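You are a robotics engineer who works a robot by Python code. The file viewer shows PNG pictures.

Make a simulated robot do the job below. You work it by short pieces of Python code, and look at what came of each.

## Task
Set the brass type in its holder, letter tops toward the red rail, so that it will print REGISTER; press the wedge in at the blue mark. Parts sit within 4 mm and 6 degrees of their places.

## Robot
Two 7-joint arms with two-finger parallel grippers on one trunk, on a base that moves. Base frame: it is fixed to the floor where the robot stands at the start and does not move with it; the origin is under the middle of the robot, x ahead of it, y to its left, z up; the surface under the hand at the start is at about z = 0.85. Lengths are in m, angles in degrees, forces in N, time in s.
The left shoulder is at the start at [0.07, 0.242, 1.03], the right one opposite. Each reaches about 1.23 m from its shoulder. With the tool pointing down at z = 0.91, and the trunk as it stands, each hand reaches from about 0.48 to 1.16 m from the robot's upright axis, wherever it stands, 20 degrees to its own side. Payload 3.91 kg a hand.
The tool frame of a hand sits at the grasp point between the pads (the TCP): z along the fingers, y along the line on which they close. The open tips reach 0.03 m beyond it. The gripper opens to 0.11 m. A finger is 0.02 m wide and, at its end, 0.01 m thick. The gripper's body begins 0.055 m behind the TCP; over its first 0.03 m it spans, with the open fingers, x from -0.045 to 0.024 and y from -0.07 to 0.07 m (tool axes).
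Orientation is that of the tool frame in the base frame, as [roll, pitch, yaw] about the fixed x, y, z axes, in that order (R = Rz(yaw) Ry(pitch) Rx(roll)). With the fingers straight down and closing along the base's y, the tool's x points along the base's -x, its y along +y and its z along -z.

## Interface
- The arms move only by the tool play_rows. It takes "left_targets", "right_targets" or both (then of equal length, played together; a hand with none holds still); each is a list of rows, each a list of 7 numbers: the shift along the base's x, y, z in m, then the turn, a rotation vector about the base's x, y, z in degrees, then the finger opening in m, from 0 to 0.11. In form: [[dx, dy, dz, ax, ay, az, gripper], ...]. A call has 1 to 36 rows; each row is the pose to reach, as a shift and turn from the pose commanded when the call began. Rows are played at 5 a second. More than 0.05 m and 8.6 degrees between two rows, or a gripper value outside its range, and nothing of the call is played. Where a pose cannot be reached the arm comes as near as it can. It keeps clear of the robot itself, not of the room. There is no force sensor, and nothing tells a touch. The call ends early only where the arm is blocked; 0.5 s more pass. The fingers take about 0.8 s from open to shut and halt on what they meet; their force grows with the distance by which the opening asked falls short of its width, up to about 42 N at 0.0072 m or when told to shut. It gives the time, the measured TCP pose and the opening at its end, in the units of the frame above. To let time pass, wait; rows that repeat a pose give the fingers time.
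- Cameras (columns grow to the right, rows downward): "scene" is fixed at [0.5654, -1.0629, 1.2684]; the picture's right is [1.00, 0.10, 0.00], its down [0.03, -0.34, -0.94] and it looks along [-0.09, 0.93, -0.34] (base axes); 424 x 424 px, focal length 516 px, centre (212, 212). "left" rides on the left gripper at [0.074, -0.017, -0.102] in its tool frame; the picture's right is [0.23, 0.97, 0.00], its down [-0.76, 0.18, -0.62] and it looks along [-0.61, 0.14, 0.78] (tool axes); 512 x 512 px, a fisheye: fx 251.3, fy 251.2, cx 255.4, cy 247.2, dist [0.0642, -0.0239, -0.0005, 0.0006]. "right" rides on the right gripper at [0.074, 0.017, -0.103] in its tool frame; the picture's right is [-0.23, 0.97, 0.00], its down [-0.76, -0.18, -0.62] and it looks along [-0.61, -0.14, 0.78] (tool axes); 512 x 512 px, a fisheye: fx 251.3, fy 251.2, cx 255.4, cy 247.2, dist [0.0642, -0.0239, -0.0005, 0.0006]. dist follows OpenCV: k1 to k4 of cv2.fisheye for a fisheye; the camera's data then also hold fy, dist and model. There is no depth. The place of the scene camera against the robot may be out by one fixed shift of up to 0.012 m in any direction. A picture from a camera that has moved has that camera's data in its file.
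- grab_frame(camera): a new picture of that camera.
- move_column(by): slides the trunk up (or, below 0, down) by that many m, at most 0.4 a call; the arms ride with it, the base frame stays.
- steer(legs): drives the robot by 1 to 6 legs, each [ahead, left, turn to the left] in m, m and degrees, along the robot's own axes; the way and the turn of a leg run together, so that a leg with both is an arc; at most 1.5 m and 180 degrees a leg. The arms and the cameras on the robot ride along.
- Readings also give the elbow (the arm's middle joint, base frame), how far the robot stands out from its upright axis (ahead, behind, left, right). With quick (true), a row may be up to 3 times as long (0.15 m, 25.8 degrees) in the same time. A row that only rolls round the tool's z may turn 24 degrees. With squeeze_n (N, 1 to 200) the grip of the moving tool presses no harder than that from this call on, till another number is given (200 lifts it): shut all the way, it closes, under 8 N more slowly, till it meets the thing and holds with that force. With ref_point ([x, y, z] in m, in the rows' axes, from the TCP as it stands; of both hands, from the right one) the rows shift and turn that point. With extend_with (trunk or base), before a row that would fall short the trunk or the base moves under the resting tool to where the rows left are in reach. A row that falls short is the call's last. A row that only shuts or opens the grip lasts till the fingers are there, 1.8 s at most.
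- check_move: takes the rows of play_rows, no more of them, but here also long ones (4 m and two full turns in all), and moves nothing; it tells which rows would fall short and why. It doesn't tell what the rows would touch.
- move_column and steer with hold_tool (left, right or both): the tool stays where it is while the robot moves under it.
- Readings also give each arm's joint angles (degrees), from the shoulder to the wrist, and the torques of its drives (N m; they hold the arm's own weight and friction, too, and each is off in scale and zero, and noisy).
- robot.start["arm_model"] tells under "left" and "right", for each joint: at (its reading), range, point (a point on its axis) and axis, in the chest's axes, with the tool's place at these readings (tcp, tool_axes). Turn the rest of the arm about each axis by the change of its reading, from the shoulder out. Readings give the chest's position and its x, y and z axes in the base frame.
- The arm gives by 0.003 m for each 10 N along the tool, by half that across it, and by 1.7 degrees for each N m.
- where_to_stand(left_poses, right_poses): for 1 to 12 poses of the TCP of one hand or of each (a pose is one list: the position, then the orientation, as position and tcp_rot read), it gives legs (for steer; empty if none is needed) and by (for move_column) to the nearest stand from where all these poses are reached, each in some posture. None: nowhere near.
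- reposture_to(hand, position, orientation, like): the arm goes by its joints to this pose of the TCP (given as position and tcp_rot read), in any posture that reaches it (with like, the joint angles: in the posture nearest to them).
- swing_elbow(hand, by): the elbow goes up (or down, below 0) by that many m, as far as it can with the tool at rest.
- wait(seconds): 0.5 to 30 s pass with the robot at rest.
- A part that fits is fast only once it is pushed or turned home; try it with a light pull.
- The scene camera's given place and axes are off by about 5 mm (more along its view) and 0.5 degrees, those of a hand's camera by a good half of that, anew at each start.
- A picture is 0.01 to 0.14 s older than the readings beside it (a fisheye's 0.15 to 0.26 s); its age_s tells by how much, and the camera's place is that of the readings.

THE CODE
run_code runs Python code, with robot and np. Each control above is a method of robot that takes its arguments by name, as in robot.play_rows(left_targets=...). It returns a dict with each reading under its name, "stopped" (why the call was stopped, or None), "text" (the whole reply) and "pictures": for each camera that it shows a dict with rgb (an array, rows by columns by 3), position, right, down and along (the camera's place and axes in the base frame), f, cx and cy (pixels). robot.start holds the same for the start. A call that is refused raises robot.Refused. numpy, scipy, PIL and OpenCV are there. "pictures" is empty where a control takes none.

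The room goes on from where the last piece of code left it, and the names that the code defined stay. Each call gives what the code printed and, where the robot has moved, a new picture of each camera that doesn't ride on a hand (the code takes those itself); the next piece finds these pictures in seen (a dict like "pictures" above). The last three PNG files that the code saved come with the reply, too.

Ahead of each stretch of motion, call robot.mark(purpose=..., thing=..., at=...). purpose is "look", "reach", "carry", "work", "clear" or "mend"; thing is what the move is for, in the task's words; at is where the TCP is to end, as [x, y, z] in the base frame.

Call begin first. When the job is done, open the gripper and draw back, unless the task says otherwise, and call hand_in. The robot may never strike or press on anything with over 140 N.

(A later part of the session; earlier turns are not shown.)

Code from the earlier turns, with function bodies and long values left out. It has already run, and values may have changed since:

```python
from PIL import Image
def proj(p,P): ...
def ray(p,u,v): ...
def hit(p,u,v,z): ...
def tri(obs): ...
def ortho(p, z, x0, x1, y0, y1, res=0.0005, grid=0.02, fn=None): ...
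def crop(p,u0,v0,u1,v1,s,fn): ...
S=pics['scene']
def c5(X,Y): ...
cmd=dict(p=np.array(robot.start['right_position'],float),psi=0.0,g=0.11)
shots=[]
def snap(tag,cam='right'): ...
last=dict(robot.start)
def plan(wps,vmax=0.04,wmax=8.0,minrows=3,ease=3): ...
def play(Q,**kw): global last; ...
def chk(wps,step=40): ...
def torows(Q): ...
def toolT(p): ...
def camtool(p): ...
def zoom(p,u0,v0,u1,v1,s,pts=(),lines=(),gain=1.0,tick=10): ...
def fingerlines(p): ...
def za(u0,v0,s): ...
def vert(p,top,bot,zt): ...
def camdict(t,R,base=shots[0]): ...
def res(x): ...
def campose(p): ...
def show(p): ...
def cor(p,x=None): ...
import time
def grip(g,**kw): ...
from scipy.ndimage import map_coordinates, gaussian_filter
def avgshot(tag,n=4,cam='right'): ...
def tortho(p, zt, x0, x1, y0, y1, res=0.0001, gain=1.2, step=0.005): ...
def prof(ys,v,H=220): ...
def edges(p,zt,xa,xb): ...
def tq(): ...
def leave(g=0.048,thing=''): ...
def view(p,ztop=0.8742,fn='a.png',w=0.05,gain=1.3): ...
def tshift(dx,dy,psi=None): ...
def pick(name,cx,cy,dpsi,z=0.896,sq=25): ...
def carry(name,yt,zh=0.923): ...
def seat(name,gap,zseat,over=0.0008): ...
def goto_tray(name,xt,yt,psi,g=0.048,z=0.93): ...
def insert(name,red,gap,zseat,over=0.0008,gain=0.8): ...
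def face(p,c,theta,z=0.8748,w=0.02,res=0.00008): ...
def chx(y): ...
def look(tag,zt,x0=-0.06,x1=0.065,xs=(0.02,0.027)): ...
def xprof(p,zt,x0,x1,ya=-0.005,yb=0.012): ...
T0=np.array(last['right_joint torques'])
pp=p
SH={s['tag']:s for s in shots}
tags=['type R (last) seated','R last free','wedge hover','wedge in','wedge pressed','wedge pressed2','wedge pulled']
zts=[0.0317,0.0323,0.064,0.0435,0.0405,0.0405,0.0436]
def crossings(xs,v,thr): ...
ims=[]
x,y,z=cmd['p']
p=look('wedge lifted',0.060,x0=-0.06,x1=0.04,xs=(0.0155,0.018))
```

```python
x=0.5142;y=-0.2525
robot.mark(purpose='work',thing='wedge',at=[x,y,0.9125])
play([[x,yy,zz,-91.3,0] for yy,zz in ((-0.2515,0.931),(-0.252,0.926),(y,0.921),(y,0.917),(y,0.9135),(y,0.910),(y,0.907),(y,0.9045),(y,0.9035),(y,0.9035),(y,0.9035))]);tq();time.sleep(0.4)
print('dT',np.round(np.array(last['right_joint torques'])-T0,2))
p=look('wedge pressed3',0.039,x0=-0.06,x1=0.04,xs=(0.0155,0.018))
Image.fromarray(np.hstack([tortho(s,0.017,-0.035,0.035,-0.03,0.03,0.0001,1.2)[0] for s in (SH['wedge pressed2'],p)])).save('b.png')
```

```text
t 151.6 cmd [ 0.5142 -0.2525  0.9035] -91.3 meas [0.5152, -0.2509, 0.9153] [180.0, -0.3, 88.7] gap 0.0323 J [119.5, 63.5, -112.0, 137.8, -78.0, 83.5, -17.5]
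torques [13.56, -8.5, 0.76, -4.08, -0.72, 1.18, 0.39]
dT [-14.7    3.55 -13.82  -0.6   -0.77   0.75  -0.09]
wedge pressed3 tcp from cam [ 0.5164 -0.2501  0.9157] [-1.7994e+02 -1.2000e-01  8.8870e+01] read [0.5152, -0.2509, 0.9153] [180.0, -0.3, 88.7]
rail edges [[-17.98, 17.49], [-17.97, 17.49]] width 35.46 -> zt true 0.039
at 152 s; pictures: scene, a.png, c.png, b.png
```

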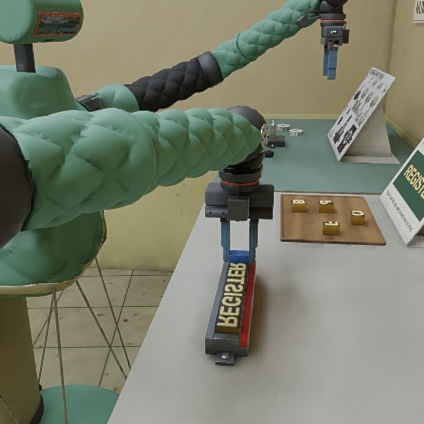

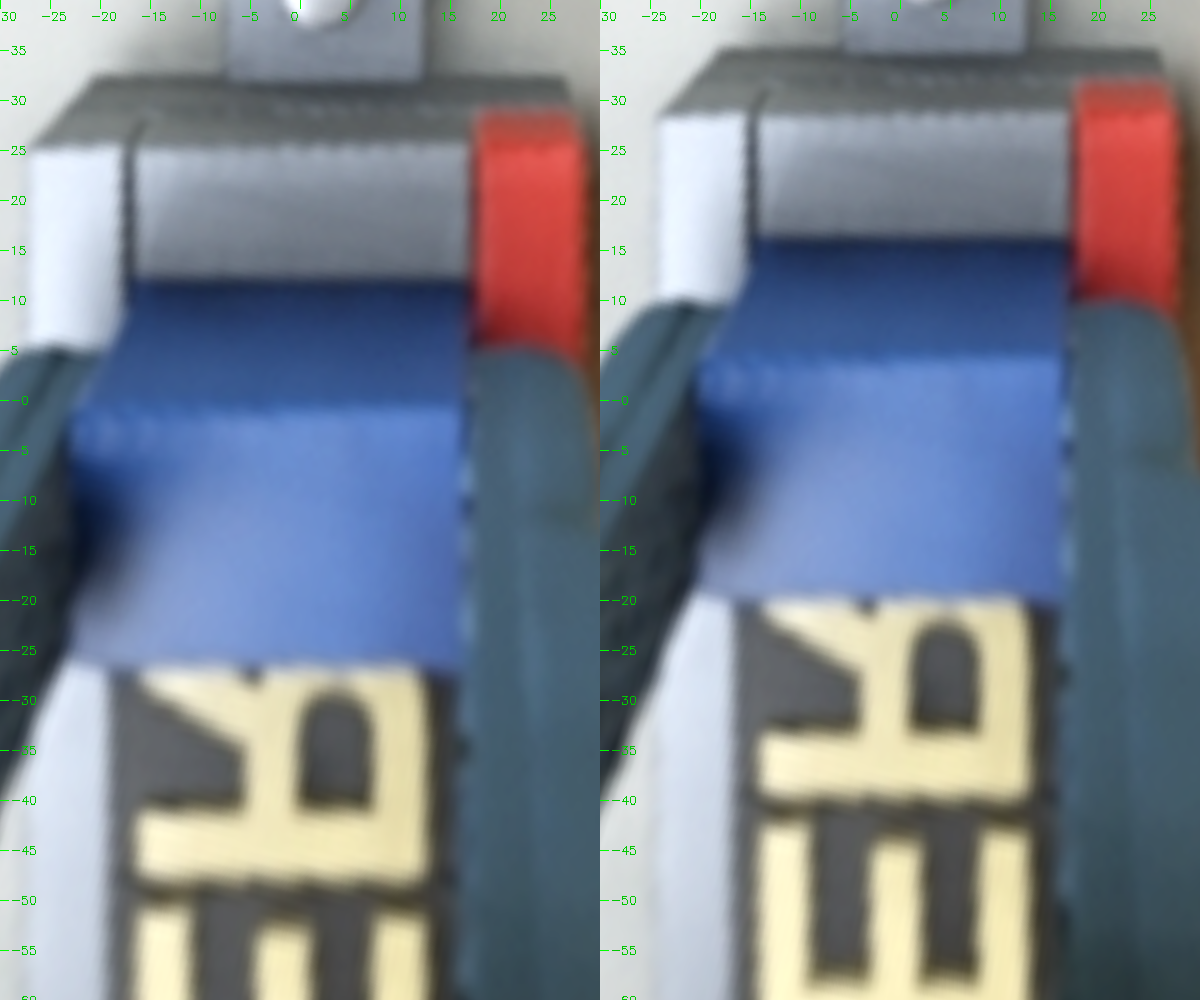

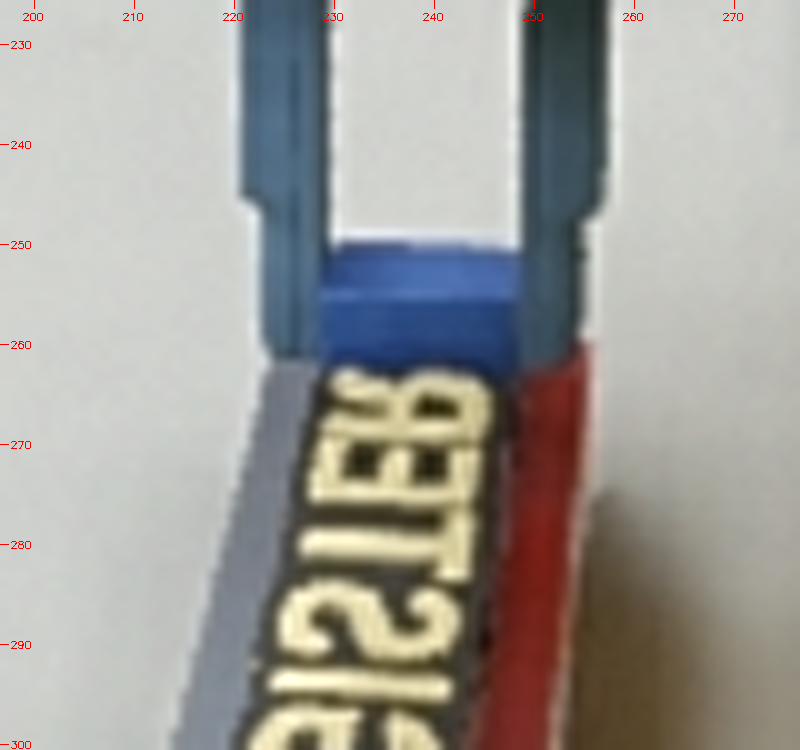

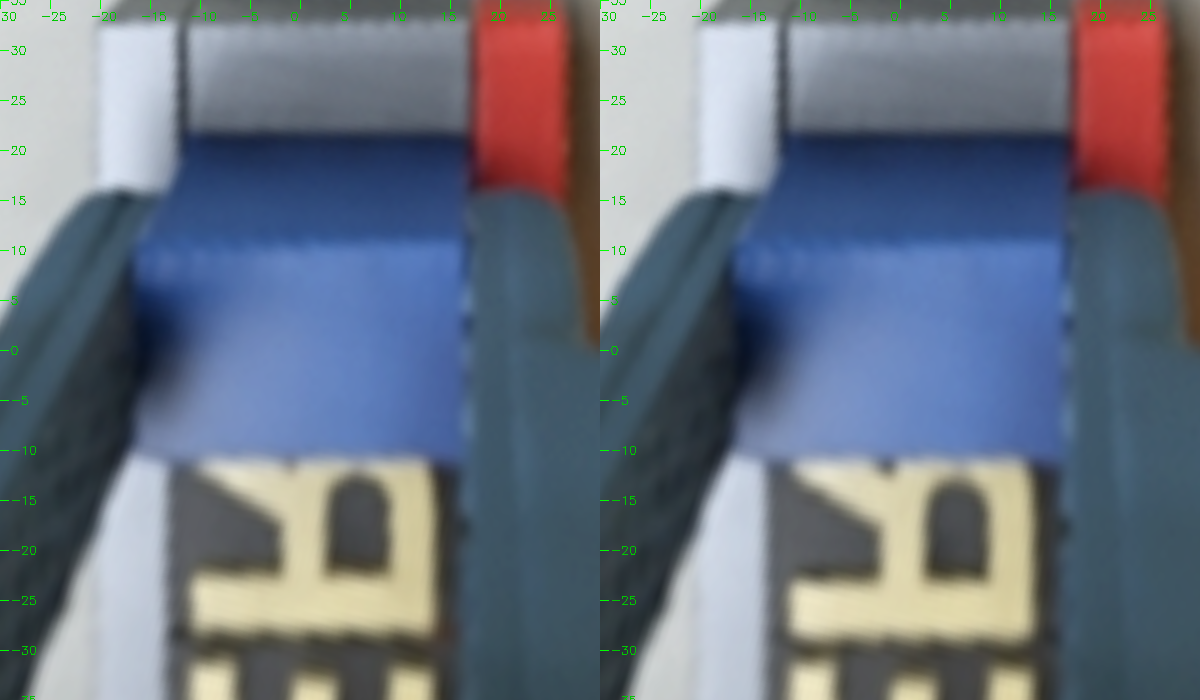

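```python
x,y,z=cmd['p'];y=-0.2512;x=0.5145
play([[x,y,zz,-91.3,0] for zz in (0.9005,0.8975,0.8945,0.892,0.8905,0.8905,0.8905,0.8905)]);tq();time.sleep(0.4)
print('dT',np.round(np.array(last['right_joint torques'])-T0,2),last['chest position'])
pp=p
p=look('wedge pressed4',0.039,x0=-0.06,x1=0.04,xs=(0.0155,0.018))
Image.fromarray(np.hstack([tortho(s,0.017,-0.035,0.035,-0.03,0.03,0.0001,1.2)[0] for s in (pp,p)])).save('b.png')
```

```text
t 153.3 cmd [ 0.5145 -0.2512  0.8905] -91.3 meas [0.5151, -0.2505, 0.9078] [179.9, -0.2, 88.8] gap 0.0323 J [119.8, 63.3, -113.4, 138.0, -78.9, 82.5, -17.5]
torques [8.79, -11.53, -2.02, 0.95, -0.76, 0.48, 0.64]
dT [-19.47   0.52 -16.6    4.43  -0.81   0.05   0.16] [0.0052, 0.0017, 1.0313]
wedge pressed4 tcp from cam [ 0.5167 -0.2495  0.9063] [ 1.799e+02 -1.400e-01  8.881e+01] read [0.5151, -0.2505, 0.9078] [179.9, -0.2, 88.8]
rail edges [[-20.12, 17.59], [-20.07, 17.59]] width 37.68 -> zt true 0.0308
at 153 s; pictures: scene, a.png, c.png, b.png
```

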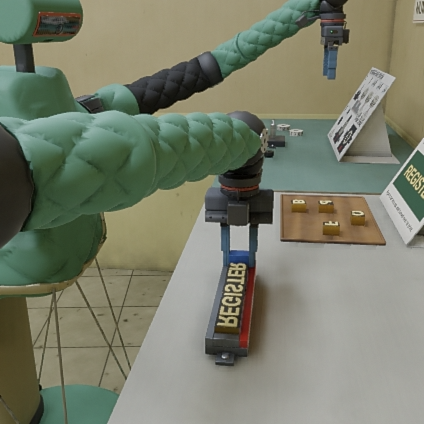

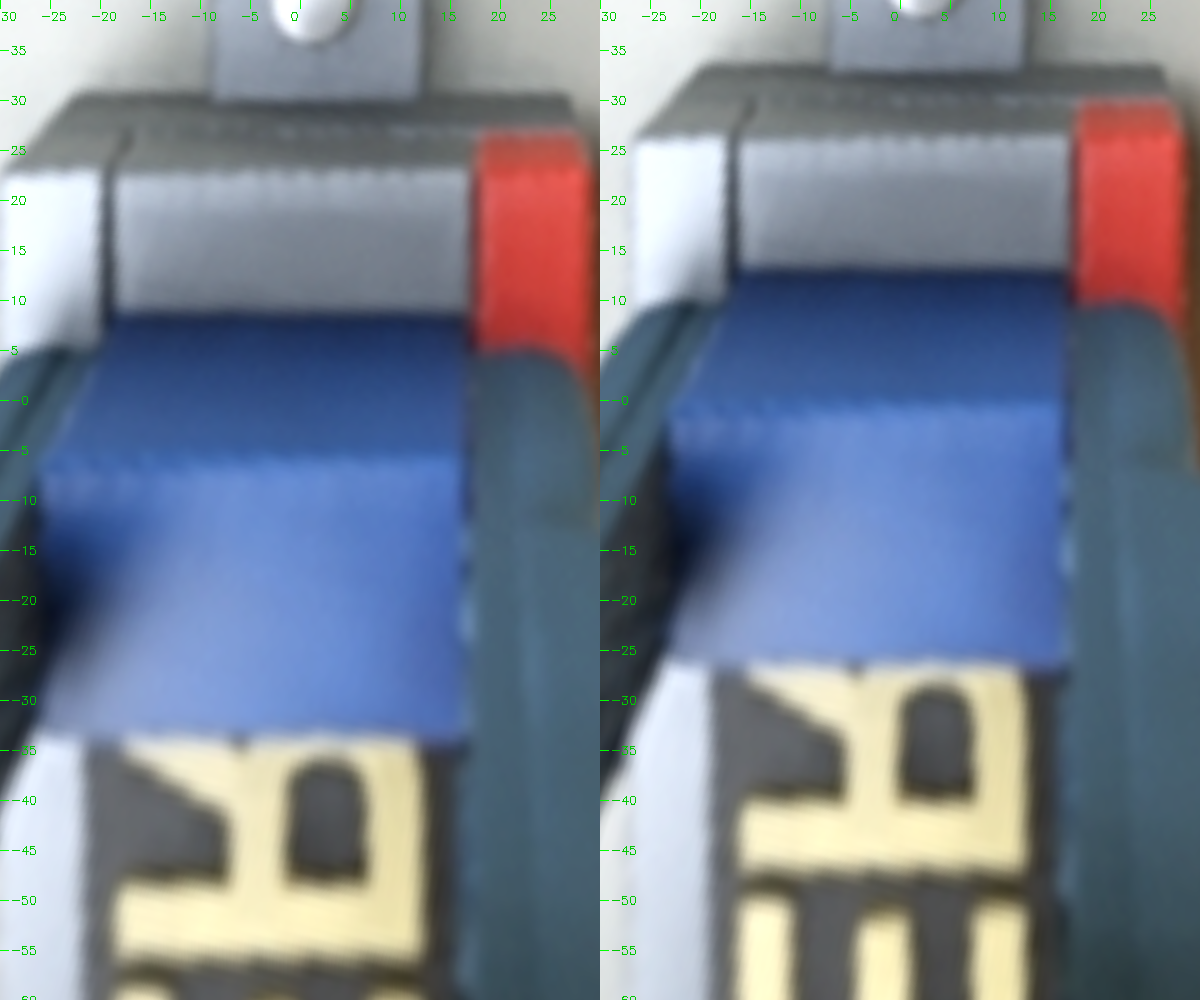

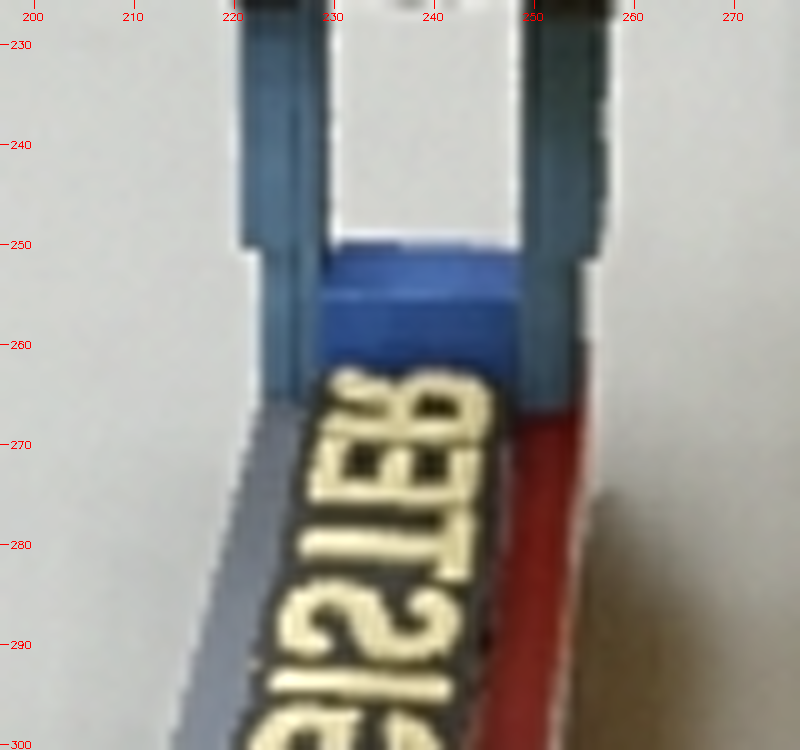

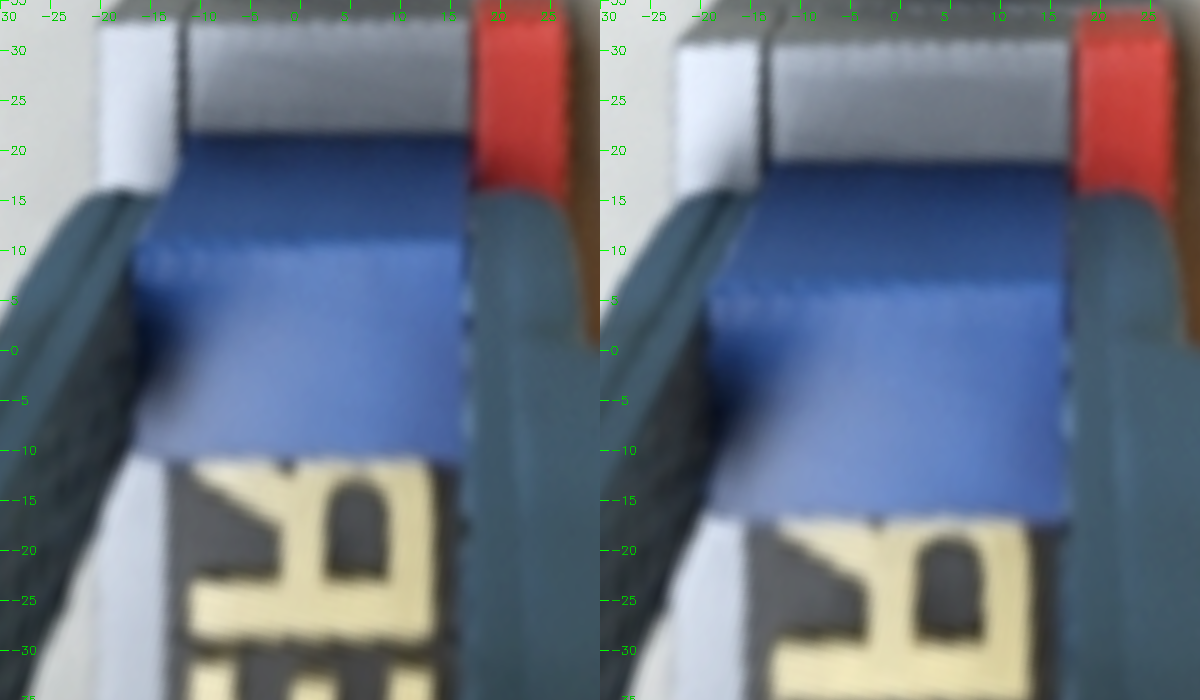

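```python
x=0.5143
play([[x,yy,zz,-91.3,0] for yy,zz in ((-0.2510,0.895),(-0.2505,0.900),(-0.2500,0.9035),(-0.2498,0.905))]);tq()
play([[x,-0.2498,0.905,-91.3,0]]*2,squeeze_n=4);tq()
print('dT',np.round(np.array(last['right_joint torques'])-T0,2))
p=look('wedge unloaded',0.0315,x0=-0.06,x1=0.04,xs=(0.0155,0.018))
```

```text
t 154.3 cmd [ 0.5143 -0.2498  0.905 ] -91.3 meas [0.5151, -0.2505, 0.9078] [180.0, -0.2, 88.7] gap 0.0323 J [119.8, 63.2, -113.0, 138.2, -78.8, 82.8, -17.1]
torques [24.53, -12.56, 12.29, -2.45, 0.34, 0.6, 0.55]
t 154.8 cmd [ 0.5143 -0.2498  0.905 ] -91.3 meas [0.515, -0.2505, 0.9078] [179.9, -0.2, 88.8] gap 0.0331 J [119.8, 63.3, -113.0, 138.3, -78.9, 82.8, -17.1]
torques [25.77, -13.13, 11.74, -1.32, 0.55, 0.27, 0.55]
dT [-2.49 -1.08 -2.84  2.16  0.5  -0.16  0.07]
wedge unloaded tcp from cam [ 0.5166 -0.2495  0.9063] [ 1.7988e+02 -5.0000e-02  8.8840e+01] read [0.515, -0.2505, 0.9078] [179.9, -0.2, 88.8]
rail edges [[-18.14, 17.52], [-18.1, 17.51]] width 35.63 -> zt true 0.0308
at 155 s; pictures: scene, a.png, c.png
```

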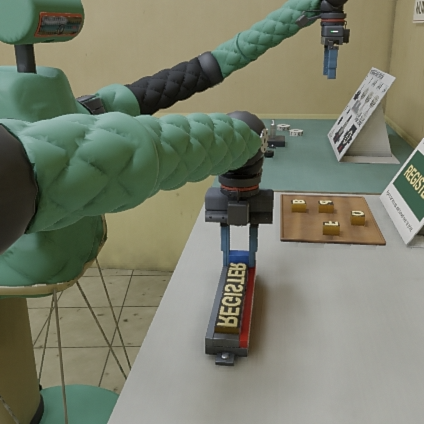

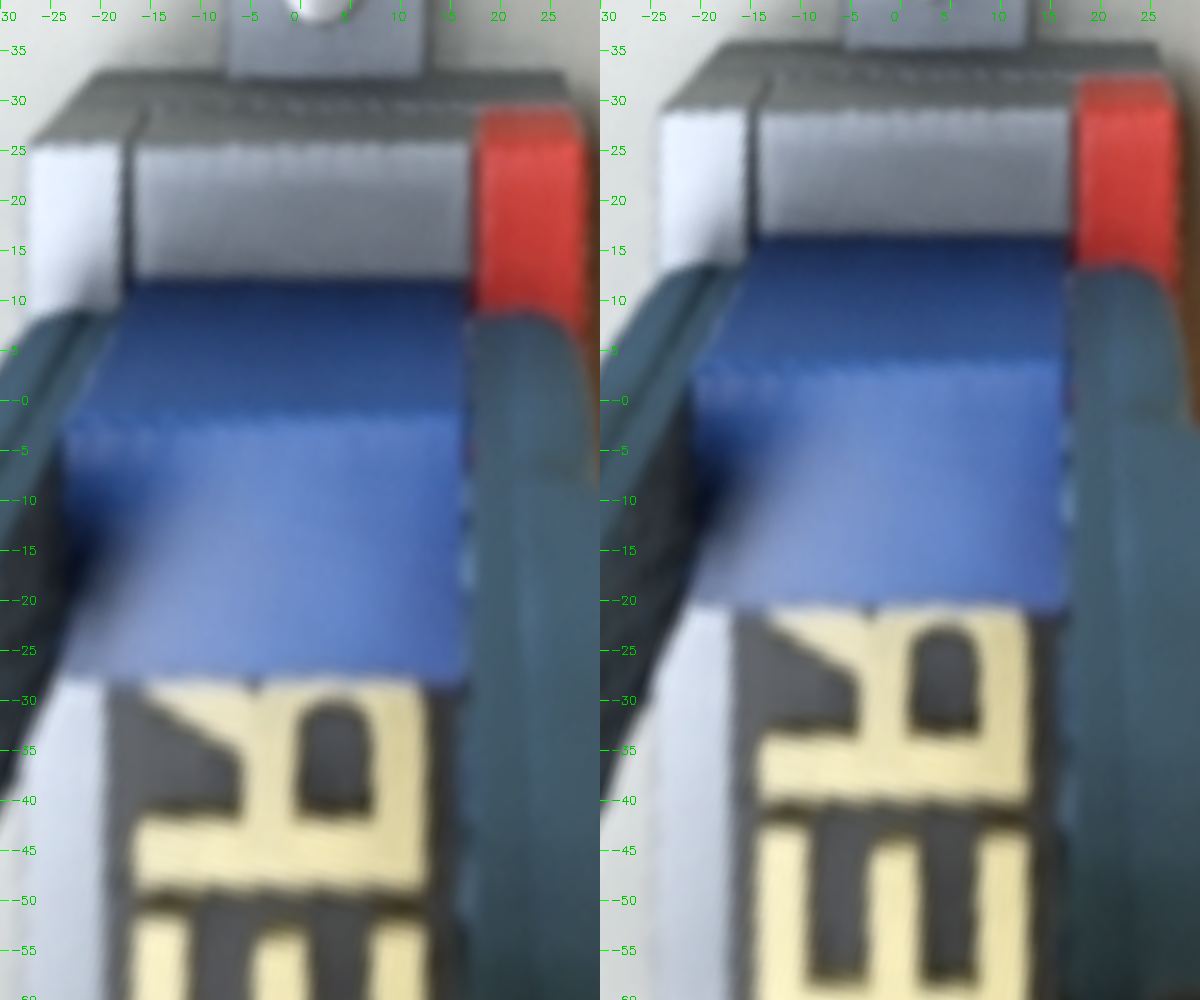

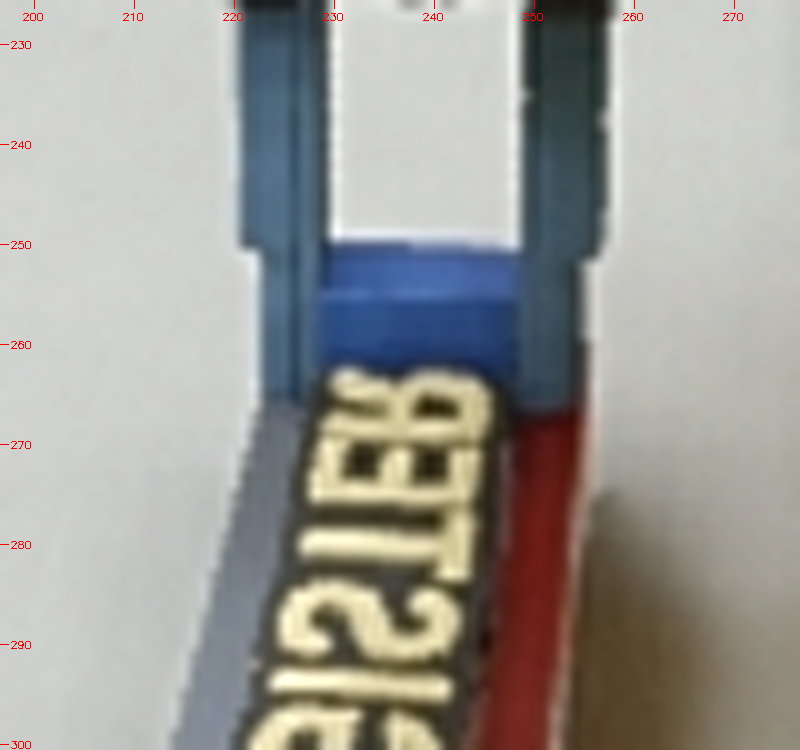

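```python
pp=p
play([[x,-0.2498,zz,-91.3,0] for zz in (0.9065,0.908,0.9095,0.911,0.9125,0.913,0.913,0.913)]);tq();time.sleep(0.3)
print('dT',np.round(np.array(last['right_joint torques'])-T0,2))
p=look('wedge pull2',0.0385,x0=-0.06,x1=0.04,xs=(0.0155,0.018))
```

```text
t 156.5 cmd [ 0.5143 -0.2498  0.913 ] -91.3 meas [0.5151, -0.2486, 0.9139] [-180.0, 0.1, 88.8] gap 0.033 J [120.1, 63.2, -112.5, 138.2, -78.1, 83.3, -17.0]
torques [28.04, -13.32, 14.32, -5.13, 0.1, 0.22, 0.54]
dT [-0.22 -1.27 -0.26 -1.65  0.05 -0.21  0.06]
wedge pull2 tcp from cam [ 0.5154 -0.2486  0.913 ] [ 1.7992e+02 -1.5000e-01  8.8810e+01] read [0.5151, -0.2486, 0.9139] [-180.0, 0.1, 88.8]
rail edges [[-17.59, 18.19], [-17.58, 18.21]] width 35.79 -> zt true 0.0372
at 157 s; pictures: scene, a.png, c.png
```

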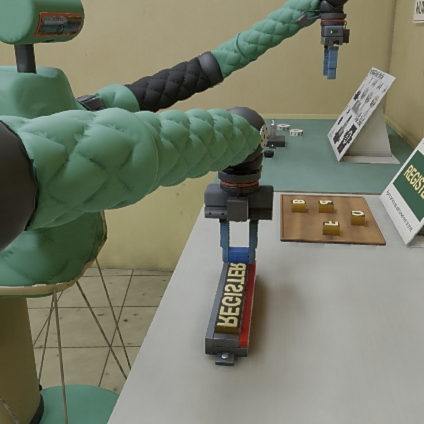

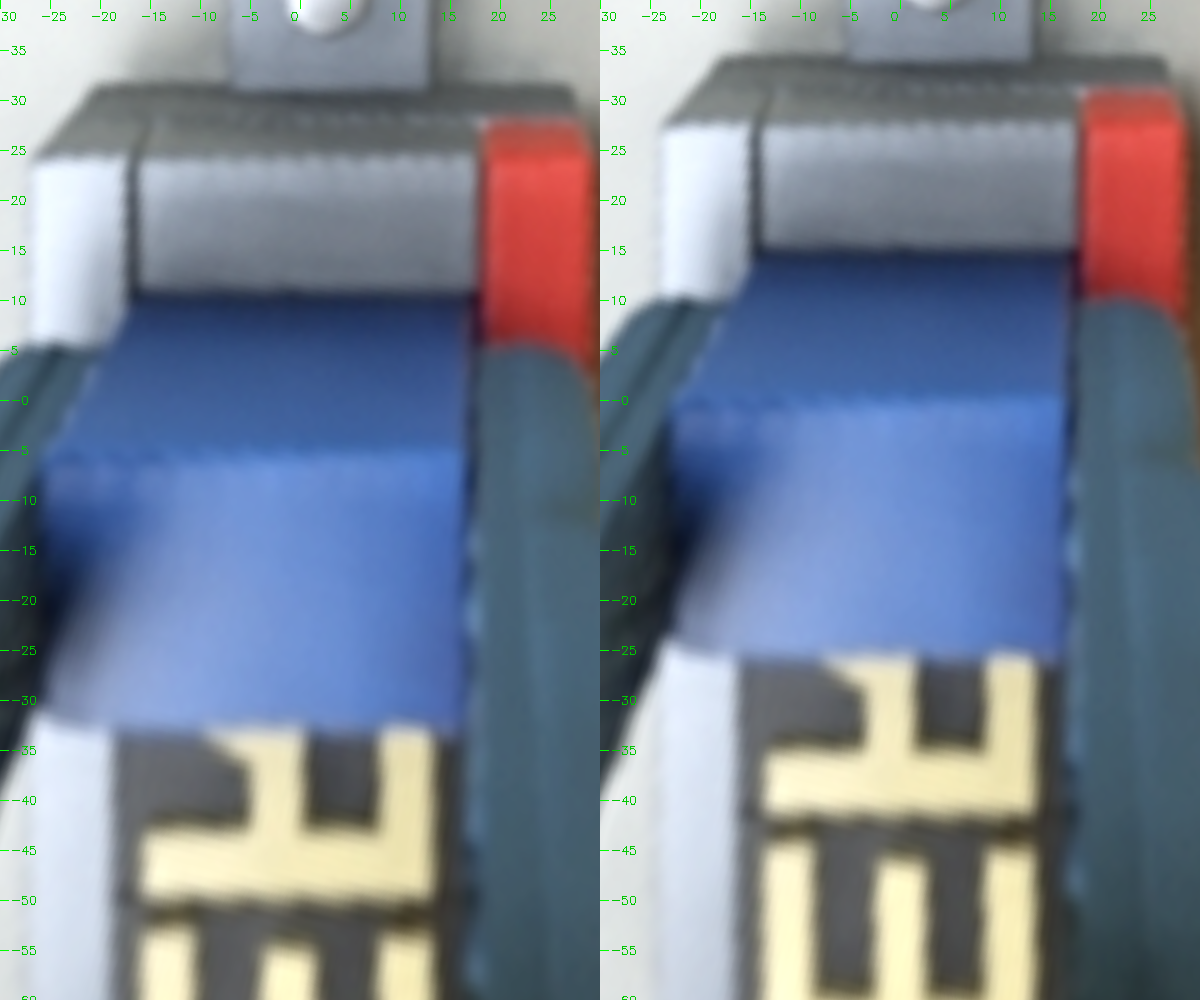

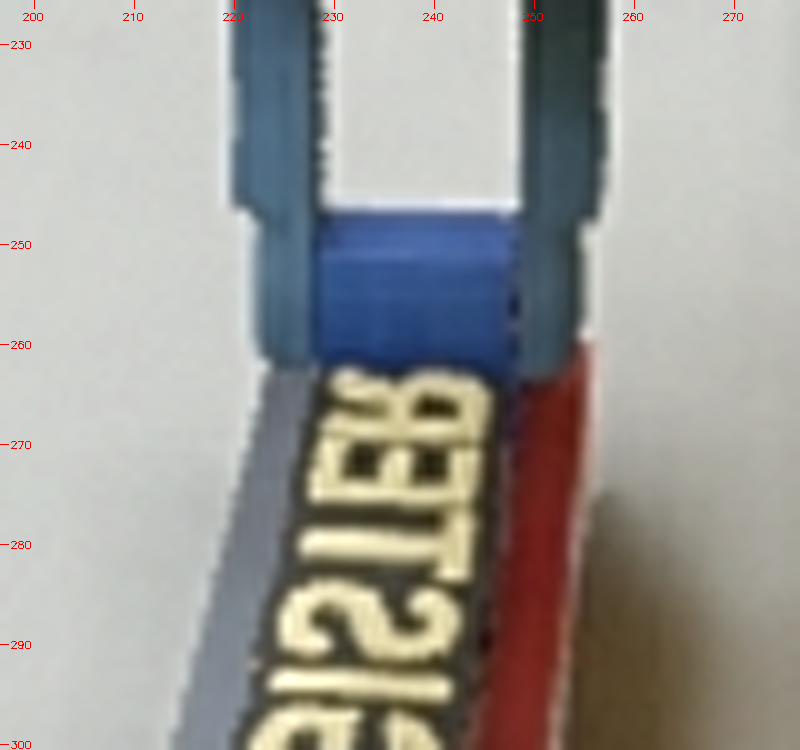

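```python
def avgscene(n=8):
    sc=[robot.grab_frame(camera='scene')['pictures']['scene'] for i in range(n)]
    s=dict(sc[0]);s['f32']=np.mean([q['rgb'] for q in sc],0);s['rgb']=s['f32'].round().astype(np.uint8);return s
robot.mark(purpose='mend',thing='wedge',at=[x,-0.2508,0.932])
play([[x,yy,zz,-91.3,0] for yy,zz in ((-0.2503,0.916),(-0.2508,0.922),(-0.2508,0.928),(-0.2508,0.932),(-0.2508,0.933),(-0.2508,0.933),(-0.2508,0.933))],squeeze_n=42);tq();time.sleep(0.4)
p=look('wedge lifted2',0.059,x0=-0.06,x1=0.04,xs=(0.0155,0.018))
SA=avgscene()
Image.fromarray(np.hstack([zoom(SA,220,230,260,285,16,tick=2),zoom(S,220,230,260,285,16,tick=2)])).save('c.png')
for nm,s in (('air',SA),('start',S)):
    v=s['rgb'][232:280,235:241].astype(float).mean(1)
    print(nm);print(np.c_[np.arange(232,280),v.round()].astype(int).tolist())
```

```text
t 158.3 cmd [ 0.5143 -0.2508  0.933 ] -91.3 meas [0.5137, -0.2507, 0.9323] [-179.9, 0.1, 88.8] gap 0.0324 J [121.2, 63.4, -111.0, 137.7, -75.9, 84.9, -17.6]
torques [26.68, -13.88, 13.98, -5.18, -0.17, 0.09, 0.5]
wedge lifted2 tcp from cam [ 0.5148 -0.2503  0.9325] [-1.7995e+02 -5.0000e-02  8.8810e+01] read [0.5137, -0.2507, 0.9323] [-179.9, 0.1, 88.8]
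rail edges [[-18.32, 17.7], [-18.33, 17.7]] width 36.03 -> zt true 0.0565
air
[[232, 174, 176, 172], [233, 174, 176, 172], [234, 175, 176, 172], [235, 178, 180, 178], [236, 169, 174, 184], [237, 75, 88, 116], [238, 54, 73, 115], [239, 55, 79, 127], [240, 54, 80, 130], [241, 61, 89, 138], [242, 50, 79, 128], [243, 49, 79, 128], [244, 48, 78, 126], [245, 49, 79, 126], [246, 48, 78, 125], [247, 47, 77, 124], [248, 46, 76, 123], [249, 46, 75, 122], [250, 45, 74, 121], [251, 45, 74, 121], [252, 42, 70, 116], [253, 41, 69, 114], [254, 40, 66, 111], [255, 39, 64, 108], [256, 33, 57, 100], [257, 31, 52, 94], [258, 30, 48, 84], [259, 40, 53, 79], [260, 95, 103, 118], [261, 98, 103, 111], [262, 103, 106, 106], [263, 89, 87, 74], [264, 156, 151, 123], [265, 152, 145, 112], [266, 114, 106, 74], [267, 121, 114, 79], [268, 180, 172, 134], [269, 176, 168, 131], [270, 110, 103, 71], [271, 114, 107, 80], [272, 118, 112, 86], [273, 119, 112, 82], [274, 148, 140, 107], [275, 189, 182, 147], [276, 116, 110, 82], [277, 56, 51, 31], [278, 60, 56, 36], [279, 135, 129, 100]]
start
[[232, 97, 117, 150], [233, 95, 114, 147], [234, 90, 109, 141], [235, 93, 111, 142], [236, 96, 112, 141], [237, 101, 115, 141], [238, 102, 113, 133], [239, 119, 125, 137], [240, 165, 168, 171], [241, 167, 169, 167], [242, 164, 166, 162], [243, 168, 169, 166], [244, 169, 171, 167], [245, 171, 172, 169], [246, 172, 174, 170], [247, 172, 174, 171], [248, 173, 175, 171], [249, 174, 176, 172], [250, 175, 176, 173], [251, 174, 176, 173], [252, 174, 175, 172], [253, 174, 175, 172], [254, 174, 175, 172], [255, 174, 175, 172], [256, 174, 176, 172], [257, 176, 177, 174], [258, 176, 179, 177], [259, 142, 146, 146], [260, 117, 122, 125], [261, 122, 128, 134], [262, 151, 157, 166], [263, 70, 76, 88], [264, 48, 55, 70], [265, 53, 59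, 75], [266, 50, 57, 72], [267, 44, 53, 72], [268, 55, 71, 102], [269, 70, 95, 141], [270, 70, 101, 156], [271, 69, 103, 159], [272, 71, 104, 158], [273, 77, 102, 146], [274, 98, 114, 141], [275, 107, 116, 130], [276, 110, 117, 126], [277, 110, 116, 125], [278, 111, 118, 126], [279, 110, 117, 126]]
at 158 s; pictures: scene, a.png, c.png
```

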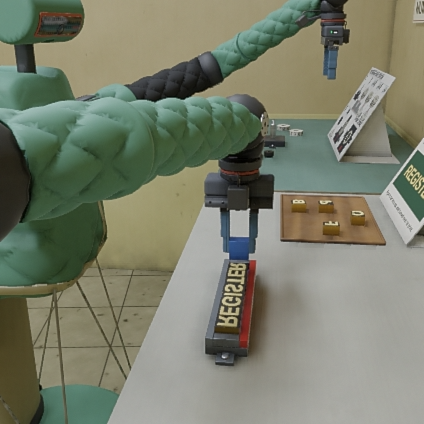

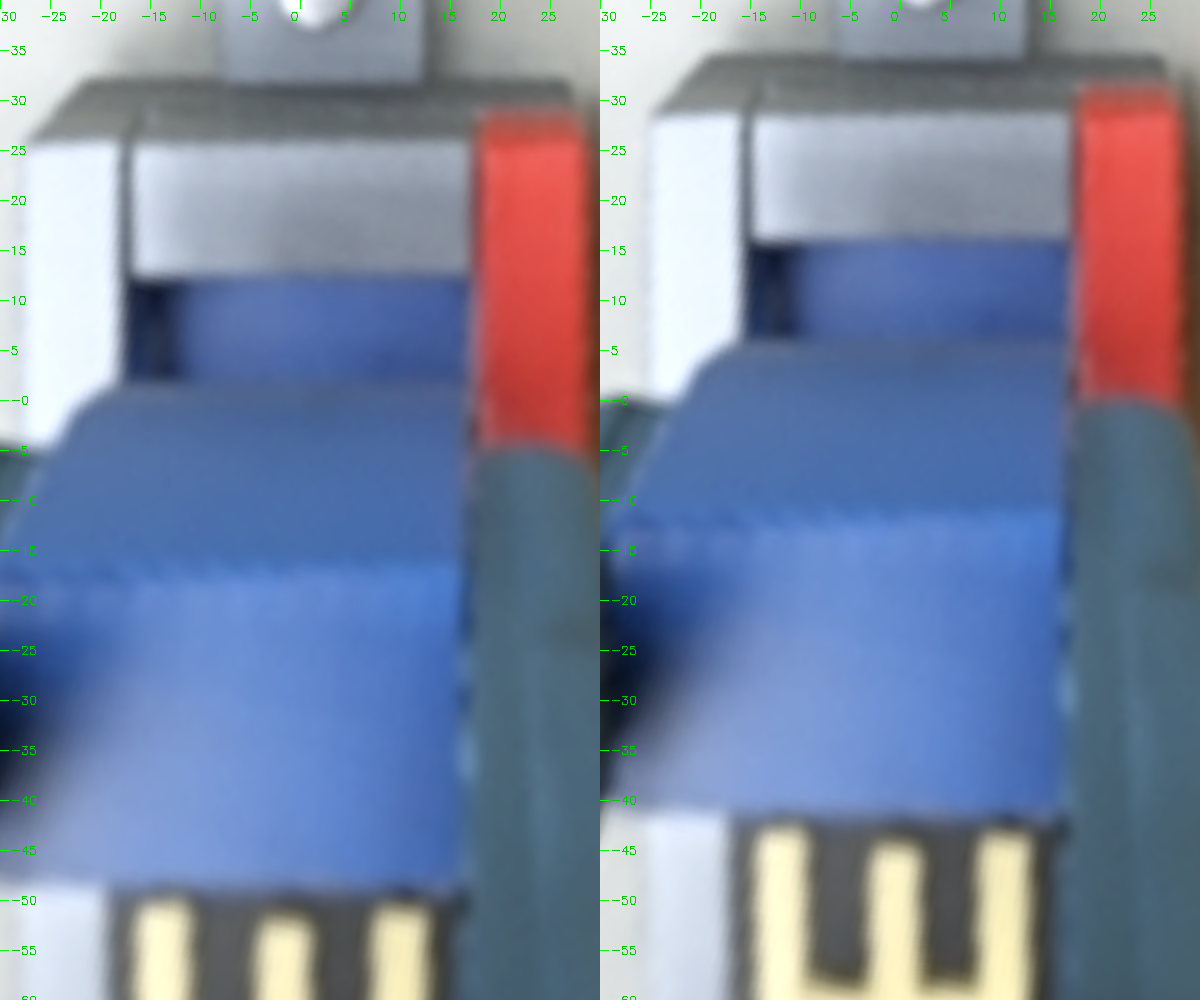

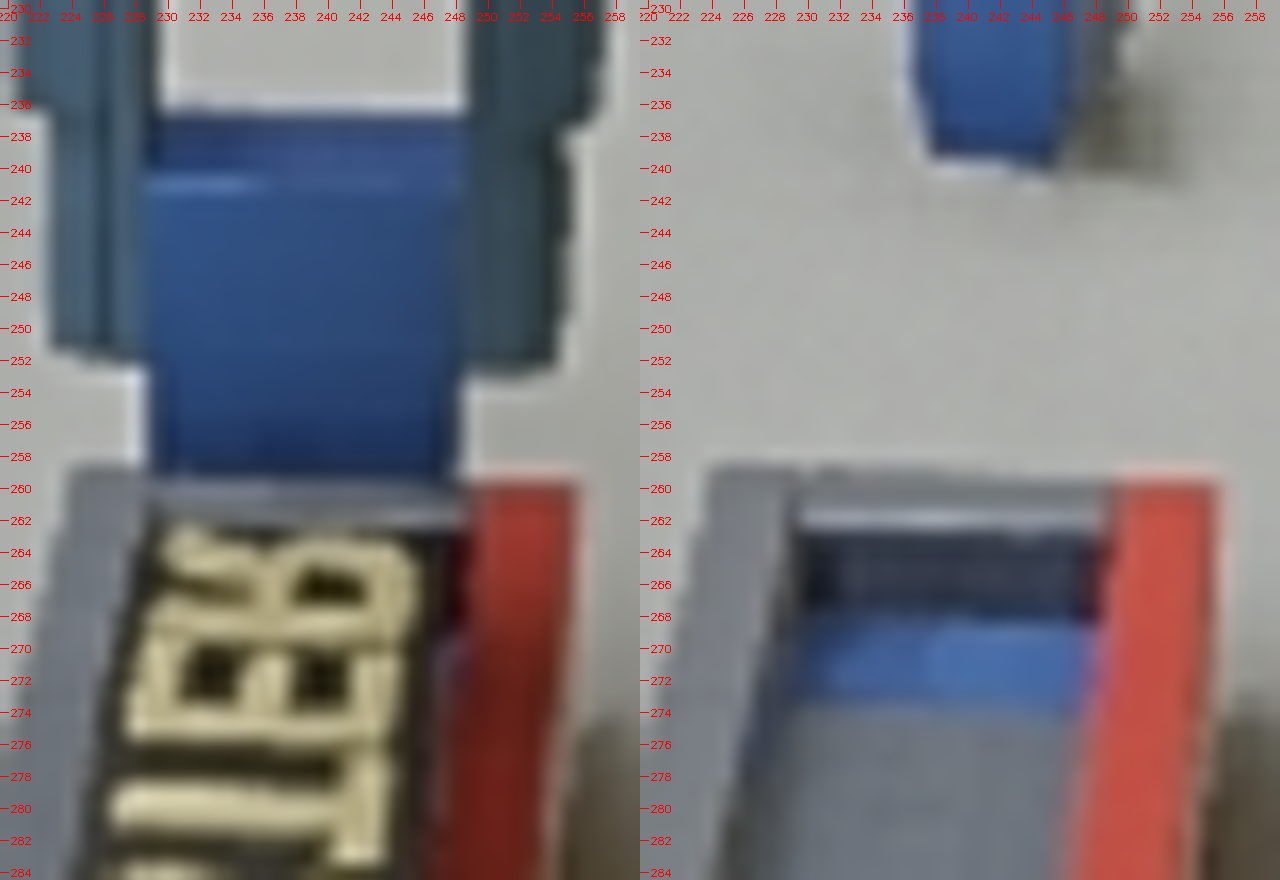

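```python
def wallpos(s,zt):
    xs,v=xprof(s,zt,0.005,0.02,-0.01,0.0)
    g=np.gradient(gaussian_filter(v[:,0],3));i=g.argmax();w=np.arange(max(i-8,0),min(i+9,len(g)));k=np.clip(g[w]-0.4*g[i],0,None)
    return round(float((xs[w]*k).sum()/k.sum())*1000,2)
x=0.5140;y=-0.2530
robot.mark(purpose='work',thing='wedge',at=[x,y,0.907])
play([[x,yy,zz,-91.3,0] for yy,zz in ((-0.2513,0.930),(-0.252,0.924),(-0.2526,0.918),(y,0.913),(y,0.910),(y,0.909),(y,0.909),(y,0.909))]);tq();time.sleep(0.4)
p=look('wedge in3',0.0345,x0=-0.06,x1=0.04,xs=(0.0155,0.018))
SH={s['tag']:s for s in shots}
print(wallpos(p,0.0345),wallpos(SH['wedge unloaded'],0.0314),wallpos(SH['wedge pressed2'],0.0397),wallpos(SH['wedge pressed3'],0.0397))
```

```text
t 160.0 cmd [ 0.514 -0.253  0.909] -91.3 meas [0.5143, -0.2495, 0.9093] [179.7, -0.1, 88.8] gap 0.0324 J [120.7, 63.5, -113.2, 138.4, -78.3, 82.9, -17.3]
torques [27.12, -10.84, 13.67, -3.37, 0.34, 0.76, 0.58]
wedge in3 tcp from cam [ 0.515  -0.2519  0.9085] [179.89  -0.3   88.7 ] read [0.5143, -0.2495, 0.9093] [179.7, -0.1, 88.8]
rail edges [[-17.54, 18.3], [-17.55, 18.23]] width 35.8 -> zt true 0.0332
13.22 12.43 12.02 12.02
at 160 s; pictures: scene, a.png, c.png
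```

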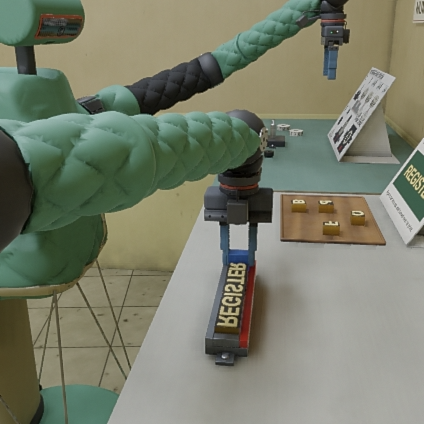

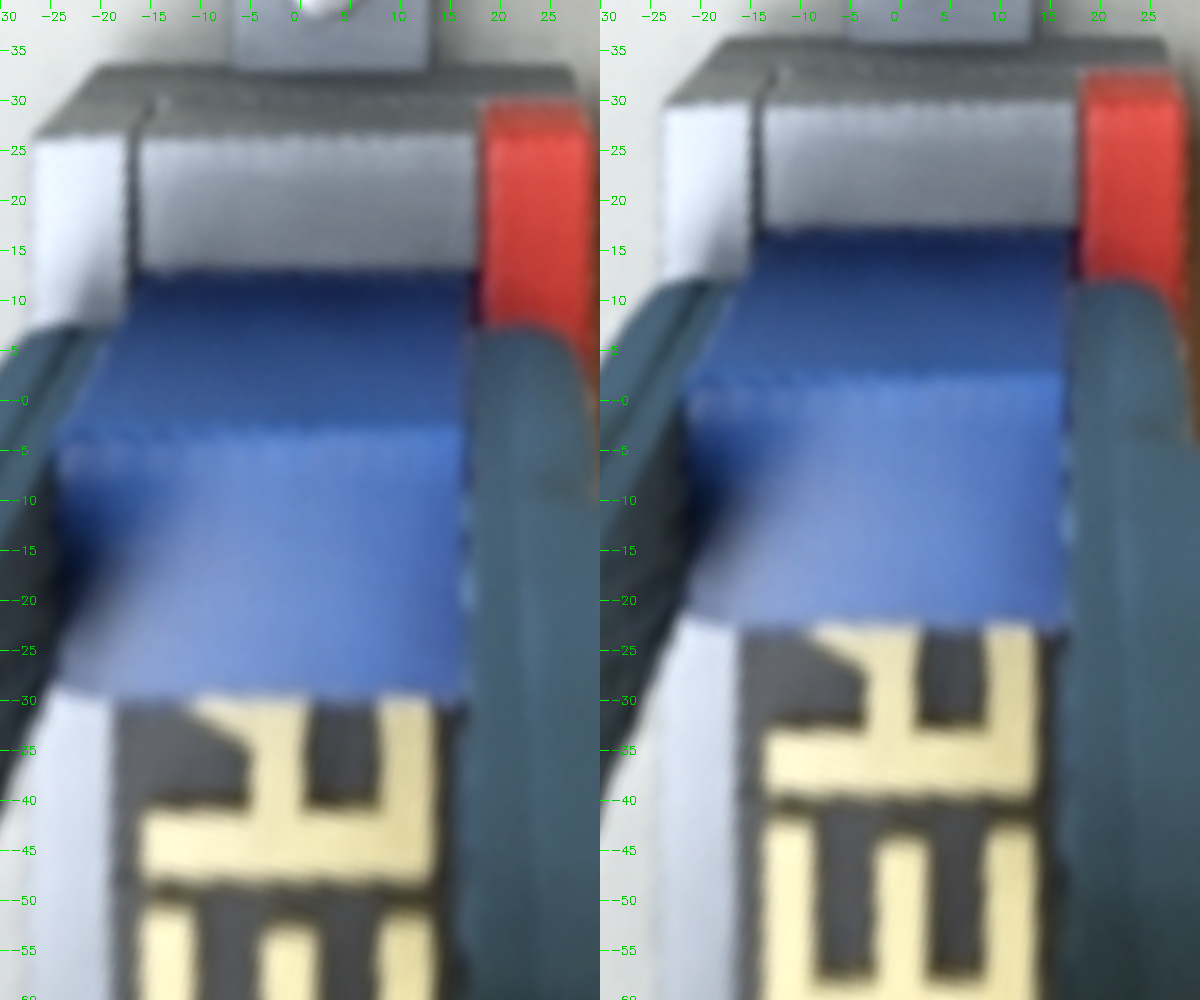

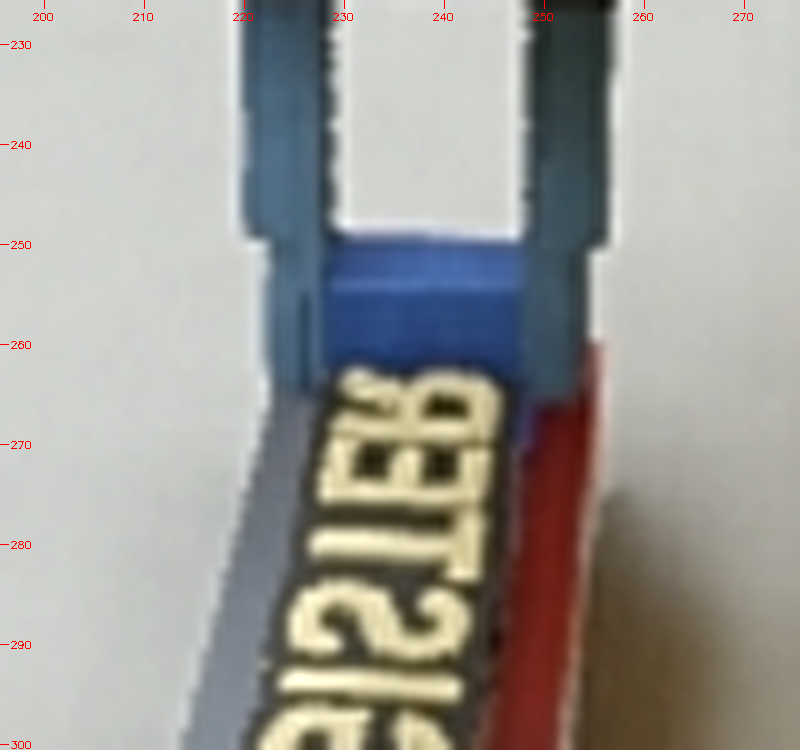

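```python
play([[x,y,zz,-91.3,0] for zz in (0.907,0.905,0.9025,0.900,0.8985,0.898,0.898,0.898)]);tq();time.sleep(0.4)
print('dT',np.round(np.array(last['right_joint torques'])-T0,2))
p=look('wedge pressed5',0.0314,x0=-0.06,x1=0.04,xs=(0.0155,0.018));print(wallpos(p,0.0314))
SB=avgscene();print(np.c_[np.arange(246,266),SB['f32'][246:266,235:241].mean(1).round()].astype(int).tolist())
Image.fromarray(np.hstack([tortho(s,0.017,-0.035,0.035,-0.03,0.03,0.0001,1.2)[0] for s in (SH['wedge unloaded'],p)])).save('b.png')
```

```text
t 161.7 cmd [ 0.514 -0.253  0.898] -91.3 meas [0.5152, -0.2499, 0.908] [179.8, -0.1, 88.8] gap 0.0324 J [120.1, 63.5, -113.1, 138.1, -78.5, 82.8, -17.6]
torques [16.74, -8.27, 3.74, -1.93, -0.51, 1.4, 0.53]
dT [-11.52   3.78 -10.84   1.55  -0.56   0.97   0.05]
wedge pressed5 tcp from cam [ 0.5158 -0.2494  0.9057] [179.88  -0.26  88.83] read [0.5152, -0.2499, 0.908] [179.8, -0.1, 88.8]
rail edges [[-17.99, 17.59], [-17.98, 17.58]] width 35.57 -> zt true 0.031
12.8
[[246, 174, 176, 172], [247, 175, 176, 172], [248, 177, 178, 176], [249, 179, 184, 192], [250, 98, 111, 137], [251, 60, 82, 125], [252, 58, 86, 137], [253, 58, 87, 140], [254, 59, 88, 140], [255, 64, 92, 143], [256, 38, 65, 114], [257, 37, 63, 110], [258, 35, 61, 107], [259, 36, 60, 106], [260, 30, 52, 96], [261, 29, 47, 85], [262, 35, 45, 68], [263, 87, 88, 86], [264, 158, 153, 128], [265, 151, 144, 110]]
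at 162 s; pictures: scene, a.png, c.png, b.png
```

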